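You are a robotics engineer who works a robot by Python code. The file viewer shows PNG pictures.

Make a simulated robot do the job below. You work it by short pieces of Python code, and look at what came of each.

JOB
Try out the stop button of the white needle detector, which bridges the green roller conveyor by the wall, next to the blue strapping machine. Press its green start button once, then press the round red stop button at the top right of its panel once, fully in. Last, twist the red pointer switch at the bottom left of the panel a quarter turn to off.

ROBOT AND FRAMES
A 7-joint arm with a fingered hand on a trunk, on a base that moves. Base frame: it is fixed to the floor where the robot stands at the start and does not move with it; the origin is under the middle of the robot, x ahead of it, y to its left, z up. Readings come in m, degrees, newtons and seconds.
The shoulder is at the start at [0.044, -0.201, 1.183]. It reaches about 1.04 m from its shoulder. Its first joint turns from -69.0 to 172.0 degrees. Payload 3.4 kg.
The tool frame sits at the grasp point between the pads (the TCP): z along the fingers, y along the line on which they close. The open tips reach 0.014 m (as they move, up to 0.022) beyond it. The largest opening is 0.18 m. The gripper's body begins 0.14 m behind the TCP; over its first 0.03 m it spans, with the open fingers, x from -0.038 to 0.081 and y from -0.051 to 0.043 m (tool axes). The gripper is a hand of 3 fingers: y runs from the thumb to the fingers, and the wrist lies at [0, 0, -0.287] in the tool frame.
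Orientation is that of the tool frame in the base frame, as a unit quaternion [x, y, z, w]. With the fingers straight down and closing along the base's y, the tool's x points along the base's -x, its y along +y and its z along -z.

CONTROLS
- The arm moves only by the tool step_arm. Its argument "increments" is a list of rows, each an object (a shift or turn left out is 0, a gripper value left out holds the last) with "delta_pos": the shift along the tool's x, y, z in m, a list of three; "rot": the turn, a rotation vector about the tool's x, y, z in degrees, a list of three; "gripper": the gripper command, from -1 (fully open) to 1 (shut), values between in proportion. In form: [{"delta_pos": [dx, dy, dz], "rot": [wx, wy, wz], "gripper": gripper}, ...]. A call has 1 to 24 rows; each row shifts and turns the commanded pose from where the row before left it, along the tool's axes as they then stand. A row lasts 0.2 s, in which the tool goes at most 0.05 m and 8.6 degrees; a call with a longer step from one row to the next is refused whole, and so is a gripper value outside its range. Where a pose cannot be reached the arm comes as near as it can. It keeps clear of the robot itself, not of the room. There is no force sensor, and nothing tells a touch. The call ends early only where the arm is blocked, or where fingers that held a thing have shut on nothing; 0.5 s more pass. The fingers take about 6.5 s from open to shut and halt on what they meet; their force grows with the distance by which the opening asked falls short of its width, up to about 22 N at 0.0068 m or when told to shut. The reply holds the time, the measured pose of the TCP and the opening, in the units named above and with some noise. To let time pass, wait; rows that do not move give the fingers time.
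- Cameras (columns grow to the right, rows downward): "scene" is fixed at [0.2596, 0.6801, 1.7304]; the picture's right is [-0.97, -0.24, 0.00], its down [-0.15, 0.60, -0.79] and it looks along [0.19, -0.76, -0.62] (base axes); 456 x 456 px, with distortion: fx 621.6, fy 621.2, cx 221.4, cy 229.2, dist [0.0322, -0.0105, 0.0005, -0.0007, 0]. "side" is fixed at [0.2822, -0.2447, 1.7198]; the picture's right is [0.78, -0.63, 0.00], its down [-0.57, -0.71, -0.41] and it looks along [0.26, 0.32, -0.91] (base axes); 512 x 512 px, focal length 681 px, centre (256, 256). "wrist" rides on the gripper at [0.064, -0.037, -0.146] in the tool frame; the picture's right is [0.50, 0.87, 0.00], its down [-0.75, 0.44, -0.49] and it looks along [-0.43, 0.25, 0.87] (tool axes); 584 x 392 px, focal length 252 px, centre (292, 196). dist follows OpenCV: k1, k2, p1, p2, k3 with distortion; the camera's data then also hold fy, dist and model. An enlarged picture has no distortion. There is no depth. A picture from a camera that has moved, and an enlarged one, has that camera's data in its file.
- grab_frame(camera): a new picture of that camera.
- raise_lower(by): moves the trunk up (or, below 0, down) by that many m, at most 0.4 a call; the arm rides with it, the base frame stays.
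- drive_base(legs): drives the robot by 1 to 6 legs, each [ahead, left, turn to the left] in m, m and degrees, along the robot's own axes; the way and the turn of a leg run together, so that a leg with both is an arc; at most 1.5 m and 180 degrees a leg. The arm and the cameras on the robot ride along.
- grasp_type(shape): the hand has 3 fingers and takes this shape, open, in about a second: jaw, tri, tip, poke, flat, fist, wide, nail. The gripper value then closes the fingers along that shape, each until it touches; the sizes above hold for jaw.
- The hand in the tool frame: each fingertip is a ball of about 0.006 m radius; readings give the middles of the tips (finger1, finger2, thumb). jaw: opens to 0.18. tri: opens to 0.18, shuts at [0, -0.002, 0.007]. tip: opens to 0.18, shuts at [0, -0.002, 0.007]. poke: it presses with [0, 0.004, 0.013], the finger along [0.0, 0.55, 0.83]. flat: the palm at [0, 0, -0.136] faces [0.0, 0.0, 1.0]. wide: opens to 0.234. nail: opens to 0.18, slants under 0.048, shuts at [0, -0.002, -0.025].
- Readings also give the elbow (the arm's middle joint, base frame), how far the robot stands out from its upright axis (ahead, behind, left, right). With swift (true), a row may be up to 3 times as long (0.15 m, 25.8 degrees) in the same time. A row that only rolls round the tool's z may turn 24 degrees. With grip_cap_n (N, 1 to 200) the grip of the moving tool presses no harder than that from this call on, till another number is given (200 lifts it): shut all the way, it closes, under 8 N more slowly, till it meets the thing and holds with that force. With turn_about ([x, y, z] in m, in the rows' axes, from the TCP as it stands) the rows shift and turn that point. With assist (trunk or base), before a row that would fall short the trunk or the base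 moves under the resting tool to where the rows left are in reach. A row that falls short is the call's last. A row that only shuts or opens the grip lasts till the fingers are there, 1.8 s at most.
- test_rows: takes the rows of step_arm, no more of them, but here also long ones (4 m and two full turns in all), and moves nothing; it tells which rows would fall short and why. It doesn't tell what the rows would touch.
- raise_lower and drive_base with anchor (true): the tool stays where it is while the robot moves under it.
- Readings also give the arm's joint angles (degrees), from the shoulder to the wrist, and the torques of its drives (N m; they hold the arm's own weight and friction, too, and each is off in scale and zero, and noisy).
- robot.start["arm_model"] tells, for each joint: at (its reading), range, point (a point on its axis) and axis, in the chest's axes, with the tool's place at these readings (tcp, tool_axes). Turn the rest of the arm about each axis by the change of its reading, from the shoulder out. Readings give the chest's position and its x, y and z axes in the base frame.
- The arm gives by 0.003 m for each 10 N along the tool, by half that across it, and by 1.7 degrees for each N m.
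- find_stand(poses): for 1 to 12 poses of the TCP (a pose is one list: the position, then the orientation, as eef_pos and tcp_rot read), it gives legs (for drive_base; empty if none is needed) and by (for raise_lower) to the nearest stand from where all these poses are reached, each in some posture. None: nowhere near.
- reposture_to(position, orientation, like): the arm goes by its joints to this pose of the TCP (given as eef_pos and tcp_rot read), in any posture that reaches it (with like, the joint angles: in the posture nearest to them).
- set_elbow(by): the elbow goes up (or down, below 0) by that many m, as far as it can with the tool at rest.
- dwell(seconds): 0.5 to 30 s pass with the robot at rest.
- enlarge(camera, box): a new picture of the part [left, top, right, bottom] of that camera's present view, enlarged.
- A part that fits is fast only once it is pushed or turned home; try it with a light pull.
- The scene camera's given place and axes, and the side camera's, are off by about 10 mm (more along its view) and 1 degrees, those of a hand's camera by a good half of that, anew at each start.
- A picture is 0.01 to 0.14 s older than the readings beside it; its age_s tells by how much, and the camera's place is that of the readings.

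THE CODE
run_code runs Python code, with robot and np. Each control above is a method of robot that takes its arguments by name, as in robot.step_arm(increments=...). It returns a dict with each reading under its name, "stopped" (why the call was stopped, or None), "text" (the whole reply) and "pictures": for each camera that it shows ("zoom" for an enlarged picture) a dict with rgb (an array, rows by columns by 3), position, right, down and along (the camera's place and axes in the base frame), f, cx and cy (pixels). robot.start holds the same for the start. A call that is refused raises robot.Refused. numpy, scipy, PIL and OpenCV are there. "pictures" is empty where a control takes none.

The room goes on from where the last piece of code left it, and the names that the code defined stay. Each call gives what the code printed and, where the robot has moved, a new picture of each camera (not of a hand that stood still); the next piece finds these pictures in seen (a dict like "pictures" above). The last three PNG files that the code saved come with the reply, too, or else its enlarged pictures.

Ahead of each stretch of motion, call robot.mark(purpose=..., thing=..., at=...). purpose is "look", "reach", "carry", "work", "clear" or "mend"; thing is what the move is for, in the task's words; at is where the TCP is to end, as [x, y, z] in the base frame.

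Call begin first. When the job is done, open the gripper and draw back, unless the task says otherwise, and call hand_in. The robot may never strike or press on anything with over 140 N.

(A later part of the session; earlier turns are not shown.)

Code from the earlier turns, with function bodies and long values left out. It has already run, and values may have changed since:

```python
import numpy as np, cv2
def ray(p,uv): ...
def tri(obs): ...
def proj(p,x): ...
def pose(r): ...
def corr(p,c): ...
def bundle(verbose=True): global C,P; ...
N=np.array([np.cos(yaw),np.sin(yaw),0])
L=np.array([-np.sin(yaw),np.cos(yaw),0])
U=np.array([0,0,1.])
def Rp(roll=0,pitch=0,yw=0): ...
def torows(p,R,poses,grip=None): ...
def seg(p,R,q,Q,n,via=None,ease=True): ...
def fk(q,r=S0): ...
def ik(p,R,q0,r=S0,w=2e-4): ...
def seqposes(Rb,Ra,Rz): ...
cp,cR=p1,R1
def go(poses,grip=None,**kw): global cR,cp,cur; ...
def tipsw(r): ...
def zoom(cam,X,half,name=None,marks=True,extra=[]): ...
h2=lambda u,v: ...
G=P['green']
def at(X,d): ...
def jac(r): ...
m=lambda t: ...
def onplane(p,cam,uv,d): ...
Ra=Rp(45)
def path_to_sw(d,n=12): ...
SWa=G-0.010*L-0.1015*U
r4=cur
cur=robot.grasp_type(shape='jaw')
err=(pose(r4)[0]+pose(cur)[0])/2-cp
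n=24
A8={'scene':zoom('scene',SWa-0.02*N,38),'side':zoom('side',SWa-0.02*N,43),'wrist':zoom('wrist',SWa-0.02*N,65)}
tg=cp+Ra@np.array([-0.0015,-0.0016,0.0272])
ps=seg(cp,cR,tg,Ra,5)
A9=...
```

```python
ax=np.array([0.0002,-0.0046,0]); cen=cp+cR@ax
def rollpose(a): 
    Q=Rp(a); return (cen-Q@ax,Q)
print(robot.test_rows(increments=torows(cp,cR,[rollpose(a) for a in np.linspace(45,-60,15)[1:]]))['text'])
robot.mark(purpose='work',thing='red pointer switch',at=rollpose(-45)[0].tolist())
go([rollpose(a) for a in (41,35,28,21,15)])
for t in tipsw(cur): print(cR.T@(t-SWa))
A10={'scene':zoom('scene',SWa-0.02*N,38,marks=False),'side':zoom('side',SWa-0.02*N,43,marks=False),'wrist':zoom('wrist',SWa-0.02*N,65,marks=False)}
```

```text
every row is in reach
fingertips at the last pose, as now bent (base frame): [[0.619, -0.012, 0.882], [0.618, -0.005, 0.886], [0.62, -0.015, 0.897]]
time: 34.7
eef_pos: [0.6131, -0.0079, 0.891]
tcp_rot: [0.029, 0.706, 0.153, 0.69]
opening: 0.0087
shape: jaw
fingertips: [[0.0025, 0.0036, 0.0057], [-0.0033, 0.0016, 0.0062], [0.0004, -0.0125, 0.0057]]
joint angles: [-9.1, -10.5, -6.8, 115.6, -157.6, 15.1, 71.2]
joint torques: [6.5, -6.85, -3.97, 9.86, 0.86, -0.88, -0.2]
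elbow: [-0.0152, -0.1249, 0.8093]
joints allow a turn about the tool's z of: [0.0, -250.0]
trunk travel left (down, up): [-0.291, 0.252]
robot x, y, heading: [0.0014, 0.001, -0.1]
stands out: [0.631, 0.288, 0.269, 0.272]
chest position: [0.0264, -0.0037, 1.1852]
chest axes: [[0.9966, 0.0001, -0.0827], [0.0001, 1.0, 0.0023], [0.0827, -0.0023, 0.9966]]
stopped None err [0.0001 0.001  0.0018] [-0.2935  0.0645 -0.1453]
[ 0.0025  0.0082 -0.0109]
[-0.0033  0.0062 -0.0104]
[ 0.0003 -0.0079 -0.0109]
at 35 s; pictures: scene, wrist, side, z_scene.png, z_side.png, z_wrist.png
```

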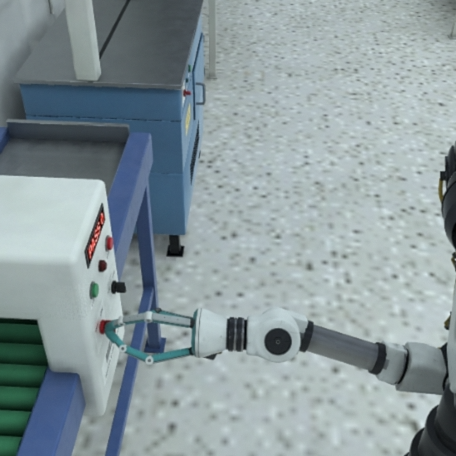

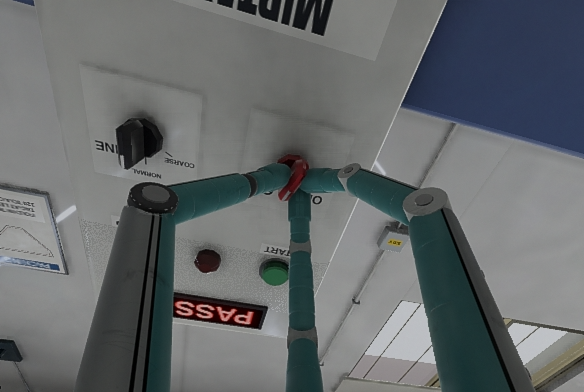

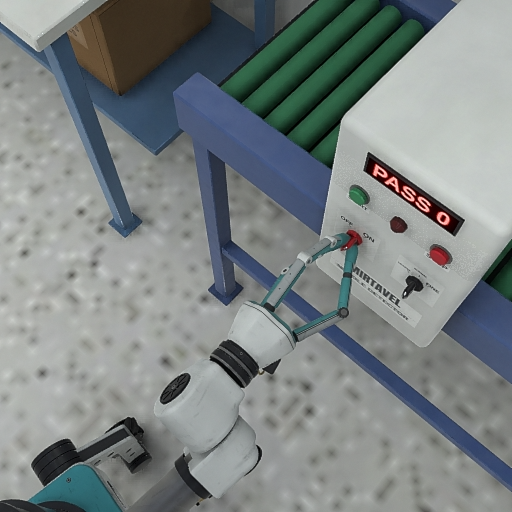

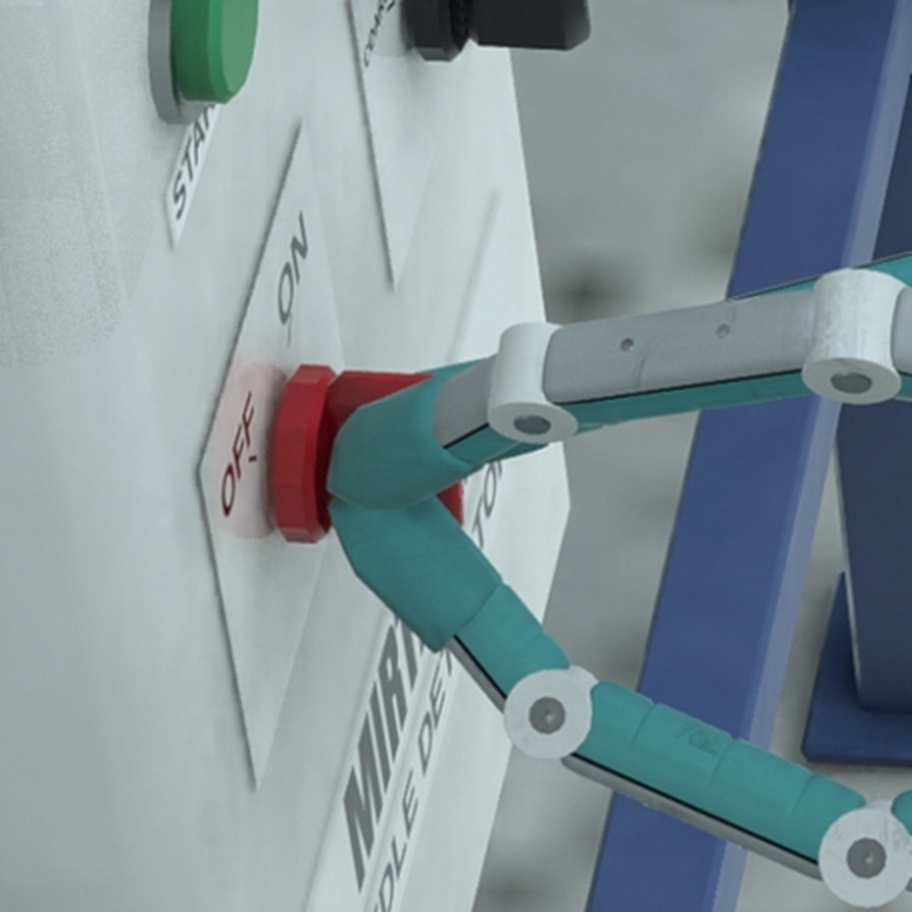

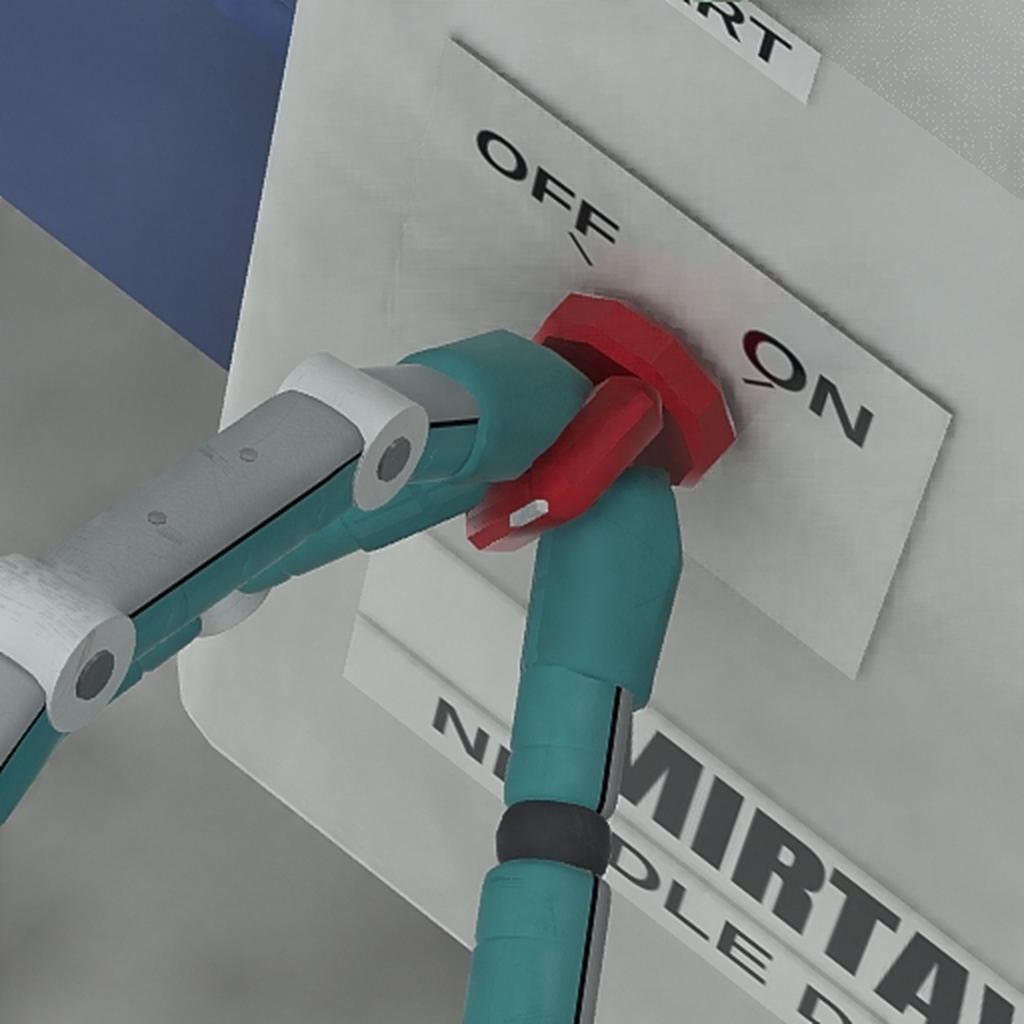

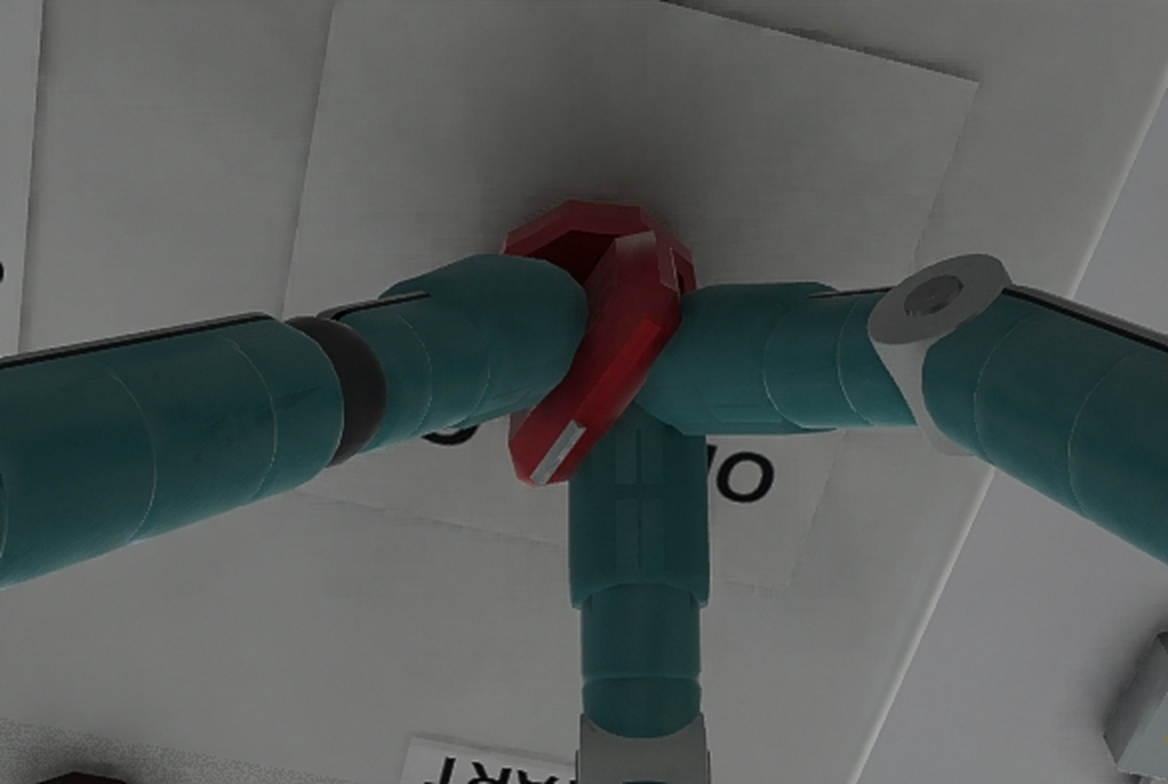

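```python
robot.mark(purpose='work',thing='red pointer switch',at=rollpose(-47.5)[0].tolist())
go([rollpose(a) for a in (10,2.5,-5,-12.5,-20,-27.5,-35,-42,-47.5)])
for t in tipsw(cur): print(cR.T@(t-SWa))
A11={'scene':zoom('scene',SWa-0.02*N,38,marks=False),'side':zoom('side',SWa-0.02*N,43,marks=False),'wrist':zoom('wrist',SWa-0.02*N,65,marks=False)}
```

```text
time: 37.0
eef_pos: [0.6145, -0.01, 0.8862]
tcp_rot: [-0.341, 0.62, -0.227, 0.67]
opening: 0.0086
shape: jaw
fingertips: [[0.0025, 0.0036, 0.0057], [-0.0041, 0.0028, 0.007], [0.0004, -0.0125, 0.0057]]
joint angles: [-9.4, -11.0, -6.4, 114.4, -153.4, 14.1, 4.2]
joint torques: [5.31, -6.3, -4.09, 9.09, 0.97, -0.73, -0.23]
elbow: [-0.016, -0.1229, 0.8087]
joints allow a turn about the tool's z of: [0.0, -190.0]
trunk travel left (down, up): [-0.291, 0.252]
robot x, y, heading: [0.0014, 0.001, -0.1]
stands out: [0.63, 0.288, 0.269, 0.273]
chest position: [0.0266, -0.0036, 1.1854]
chest axes: [[0.9966, 0.0002, -0.0827], [0.0, 1.0, 0.0022], [0.0827, -0.0022, 0.9966]]
stopped None err [0.0013 0.0001 0.0017] [-0.1755 -0.1703 -0.0275]
[ 0.0034  0.0076 -0.0099]
[-0.0032  0.0068 -0.0086]
[ 0.0013 -0.0085 -0.0099]
at 37 s; pictures: scene, wrist, side, z_scene.png, z_side.png, z_wrist.png
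```

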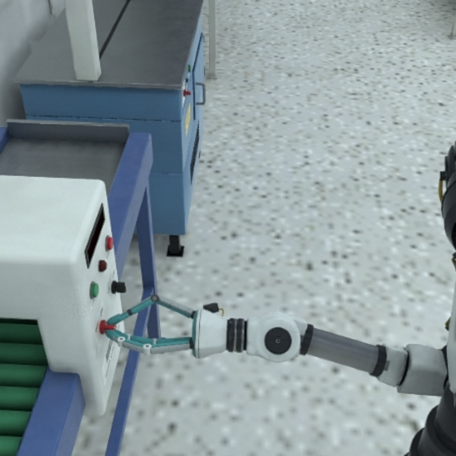

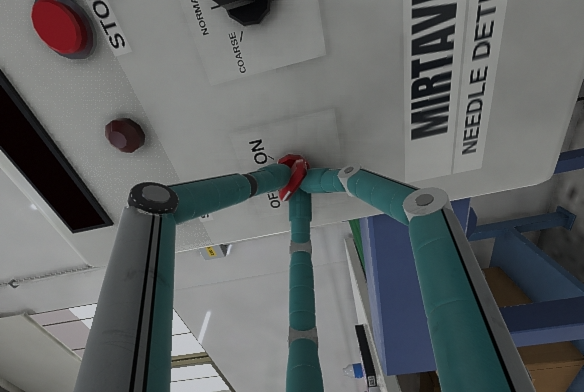

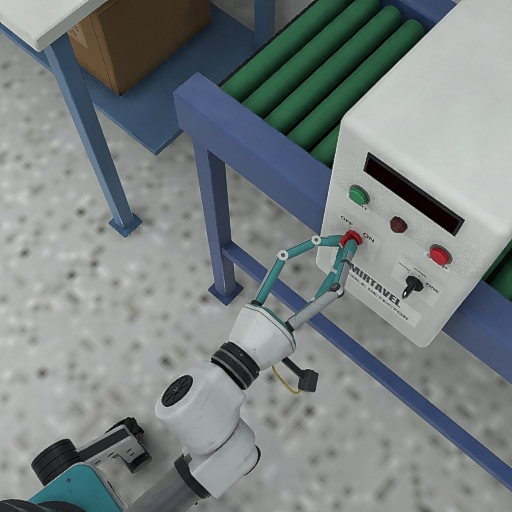

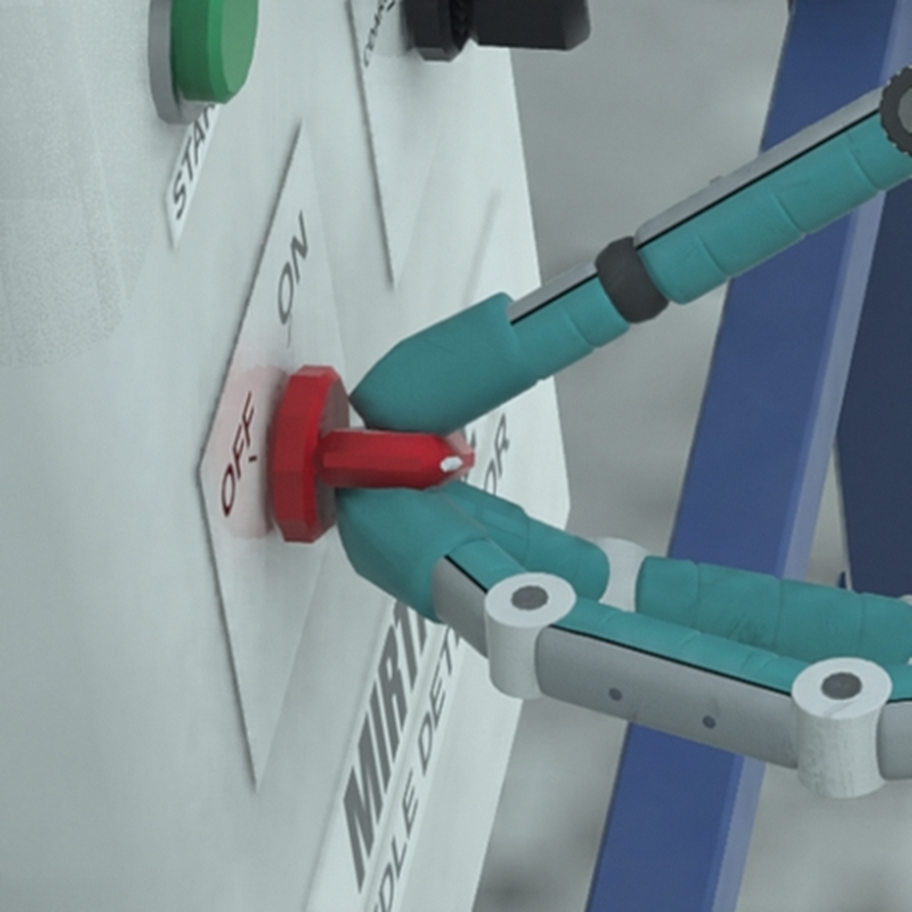

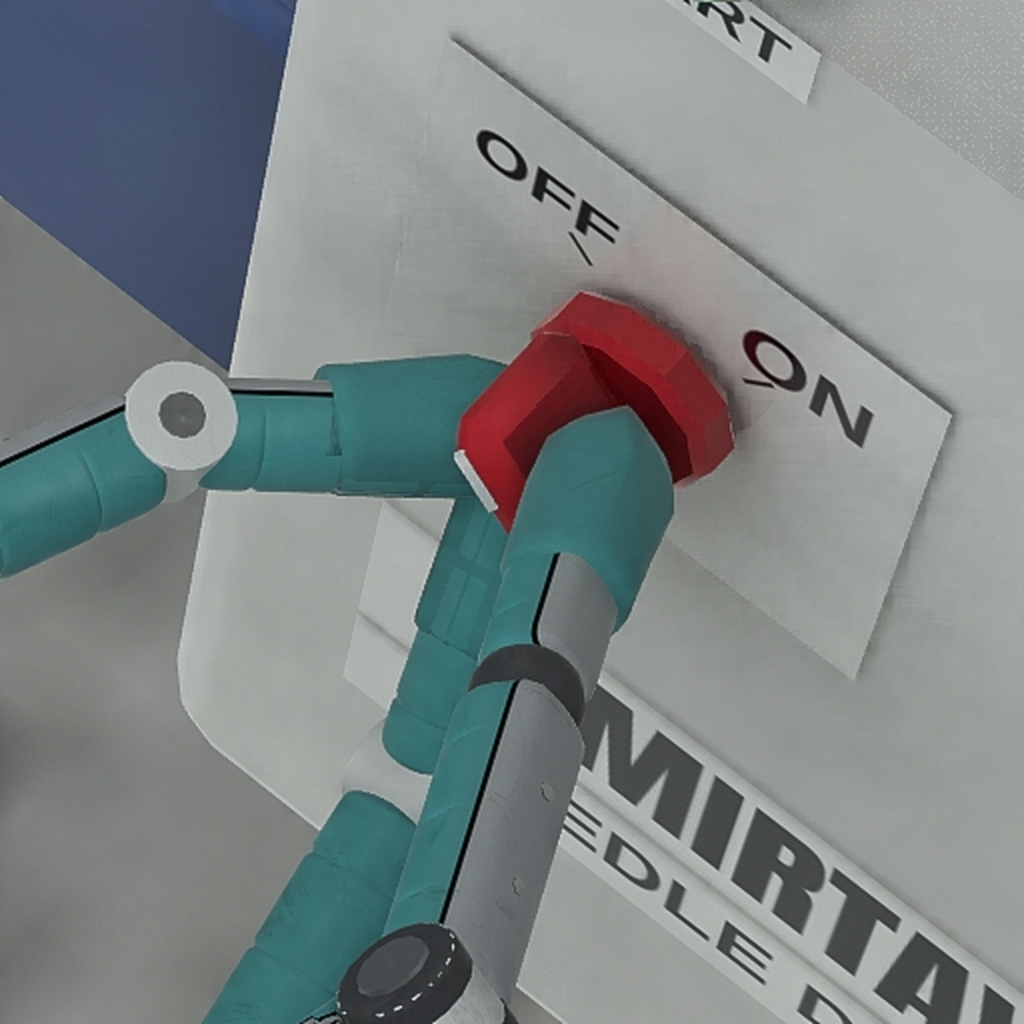

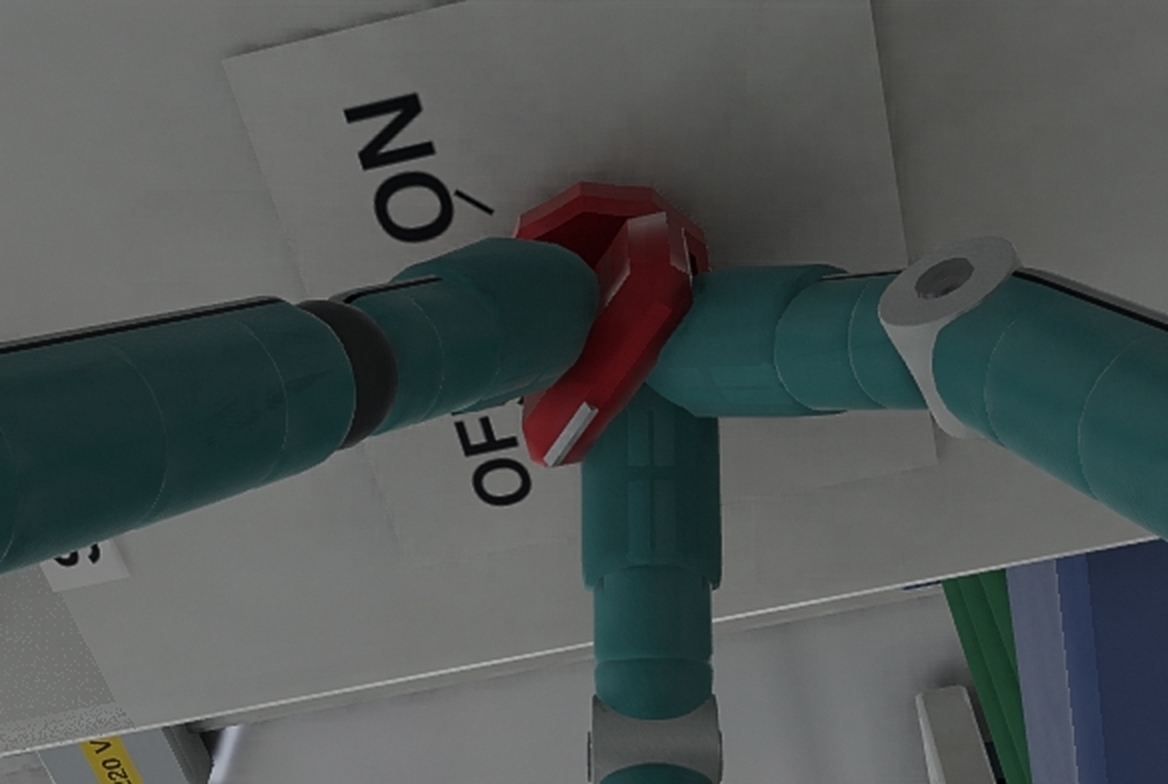

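```python
def ang(p,cam,a,b,d=-0.021):
    v=onplane(p,cam,h2(*b),d)-onplane(p,cam,h2(*a),d); return np.degrees(np.arctan2(-v[1],v[2]))
print('wrist before',ang(A9['wrist'],'wrist',(571,425),(535,483)),'now',ang(A11['wrist'],'wrist',(590,406),(551,461)))
print('side before',ang(A8['side'],'side',(518,525),(574,534)),'now',ang(A11['side'],'side',(498,505),(463,450)),'tick',ang(A11['side'],'side',(591,264),(570,233),0.0057))
print(robot.test_rows(increments=torows(cp,cR,seg(cp,cR,cp-0.13*N-0.02*L,cR,8)))['text'])
```

```text
wrist before 44.59232827575763 now -44.362402437942116
side before 42.882880408191134 now -43.02470987856469 tick -47.47123359012696
every row is in reach
fingertips at the last pose, as now bent (base frame): [[0.494, -0.051, 0.883], [0.494, -0.046, 0.887], [0.495, -0.059, 0.896]]
at 37 s; pictures: scene, wrist, side
```

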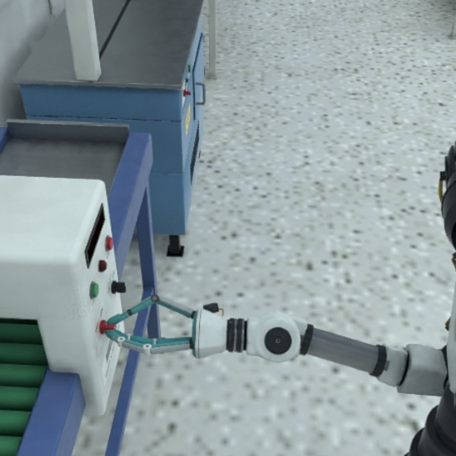

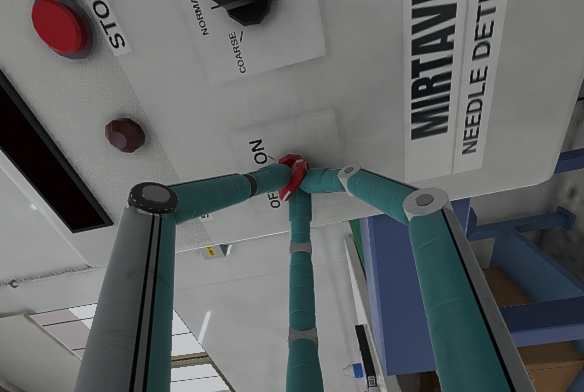

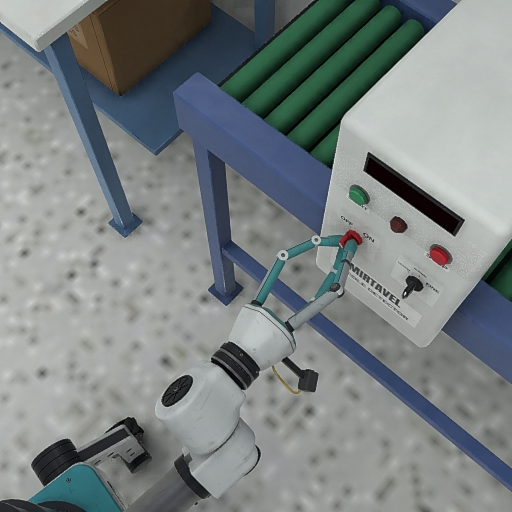

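```python
end=cp-0.14*N-0.03*L
robot.mark(purpose='clear',thing='red pointer switch',at=end.tolist())
ps=[(cp,cR)]+seg(cp,cR,end,cR,10,via=cp-0.09*N)
go(ps,grip=[0.6,0.6,0.55,0.4,0.2,0,-0.2,-0.4,-0.6,-0.8,-1])
A12={'scene':zoom('scene',P['lamp']-0.04*U,65,marks=False),'side':zoom('side',P['lamp']-0.04*U,80,marks=False),'wrist':zoom('wrist',SWa-0.02*N,40,marks=False)}
```

```text
time: 40.6
eef_pos: [0.4773, -0.062, 0.886]
tcp_rot: [-0.34, 0.62, -0.226, 0.67]
opening: 0.1359
shape: jaw
fingertips: [[0.0635, 0.0366, 0.0082], [-0.0642, 0.037, 0.0088], [-0.0002, -0.0738, 0.0065]]
joint angles: [-30.4, 0.2, -8.2, 128.0, -137.2, 4.8, -4.7]
joint torques: [-2.17, -1.57, -1.54, 8.12, 0.37, -0.62, -0.12]
elbow: [-0.1522, -0.1977, 0.849]
joints allow a turn about the tool's z of: [220.0, -190.0]
trunk travel left (down, up): [-0.291, 0.252]
robot x, y, heading: [0.0014, 0.001, -0.1]
stands out: [0.503, 0.288, 0.269, 0.267]
chest position: [0.0253, -0.0025, 1.1846]
chest axes: [[0.9967, 0.0002, -0.0807], [0.0, 1.0, 0.0025], [0.0807, -0.0025, 0.9967]]
stopped None err [-0.0031  0.0016  0.0015] [-0.17   -0.1831  0.1203]
at 41 s; pictures: scene, wrist, side, z_scene.png, z_side.png, z_wrist.png
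```

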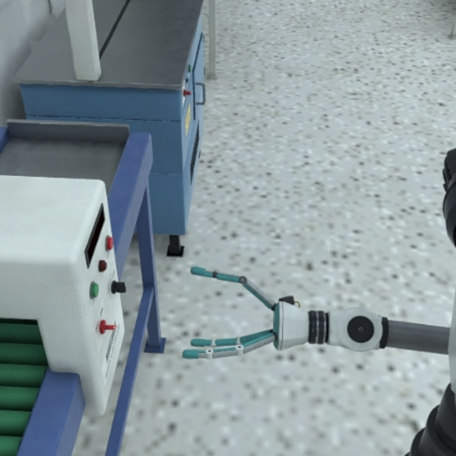

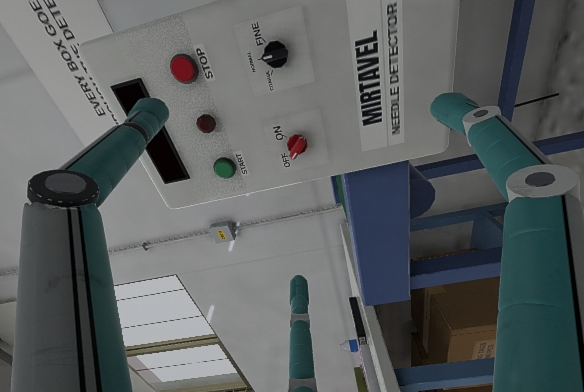

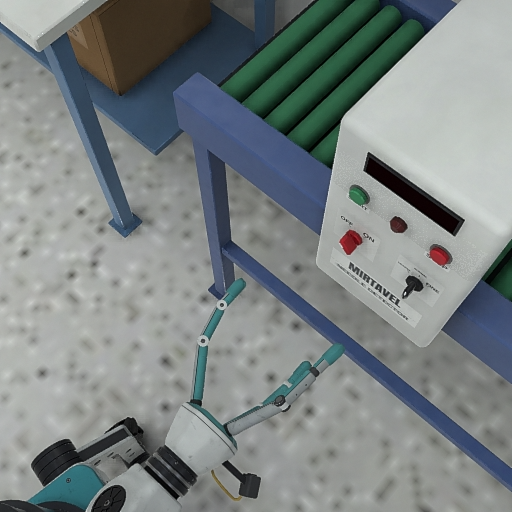

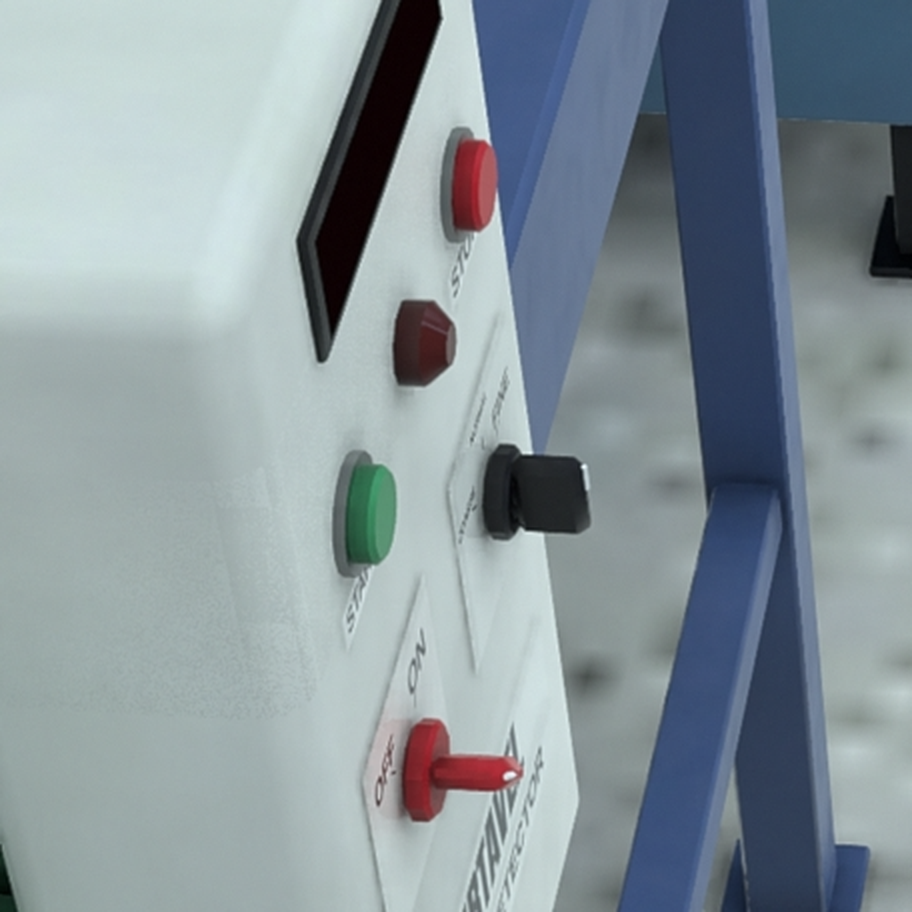

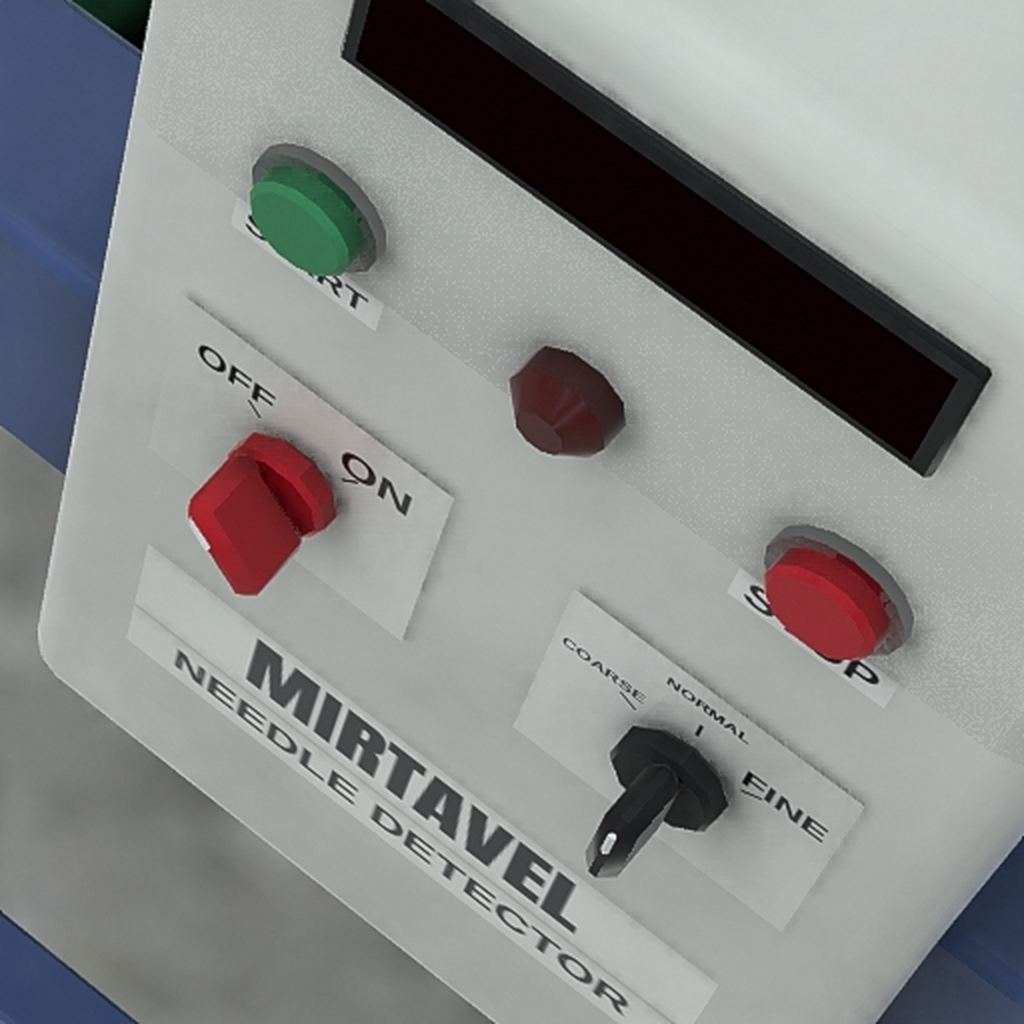

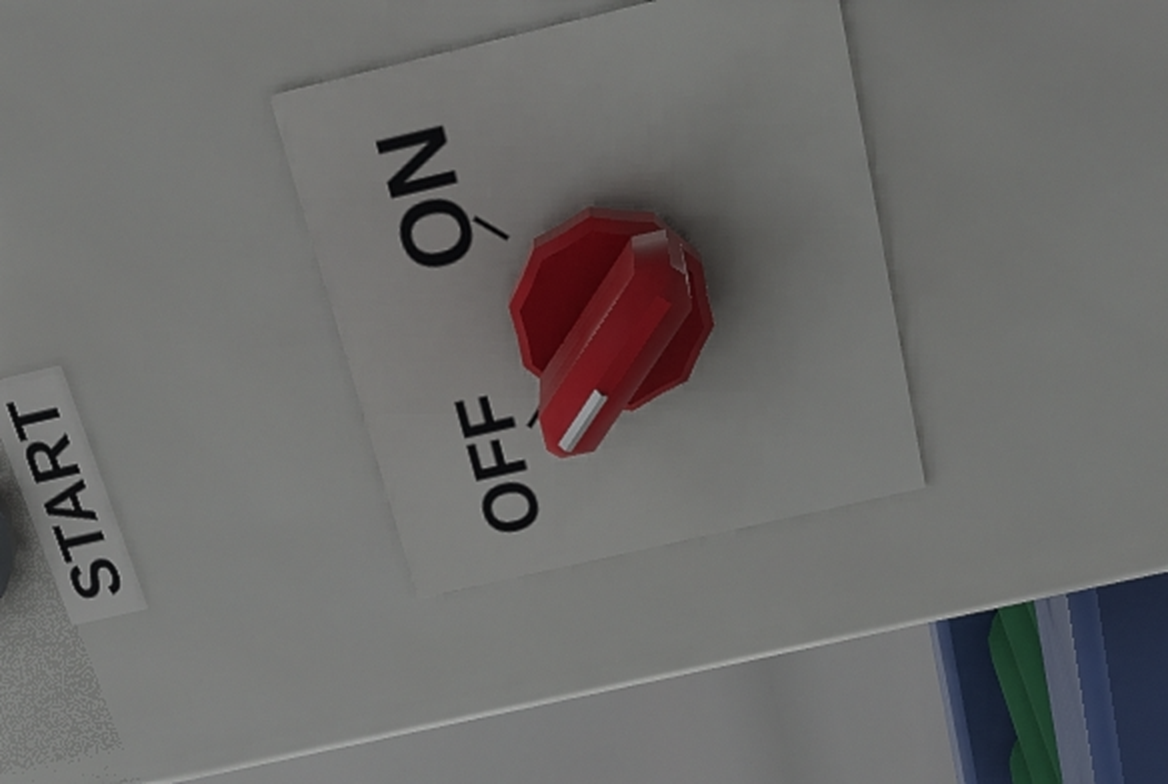

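Request:
hand_in()

```text
Handed in.
```

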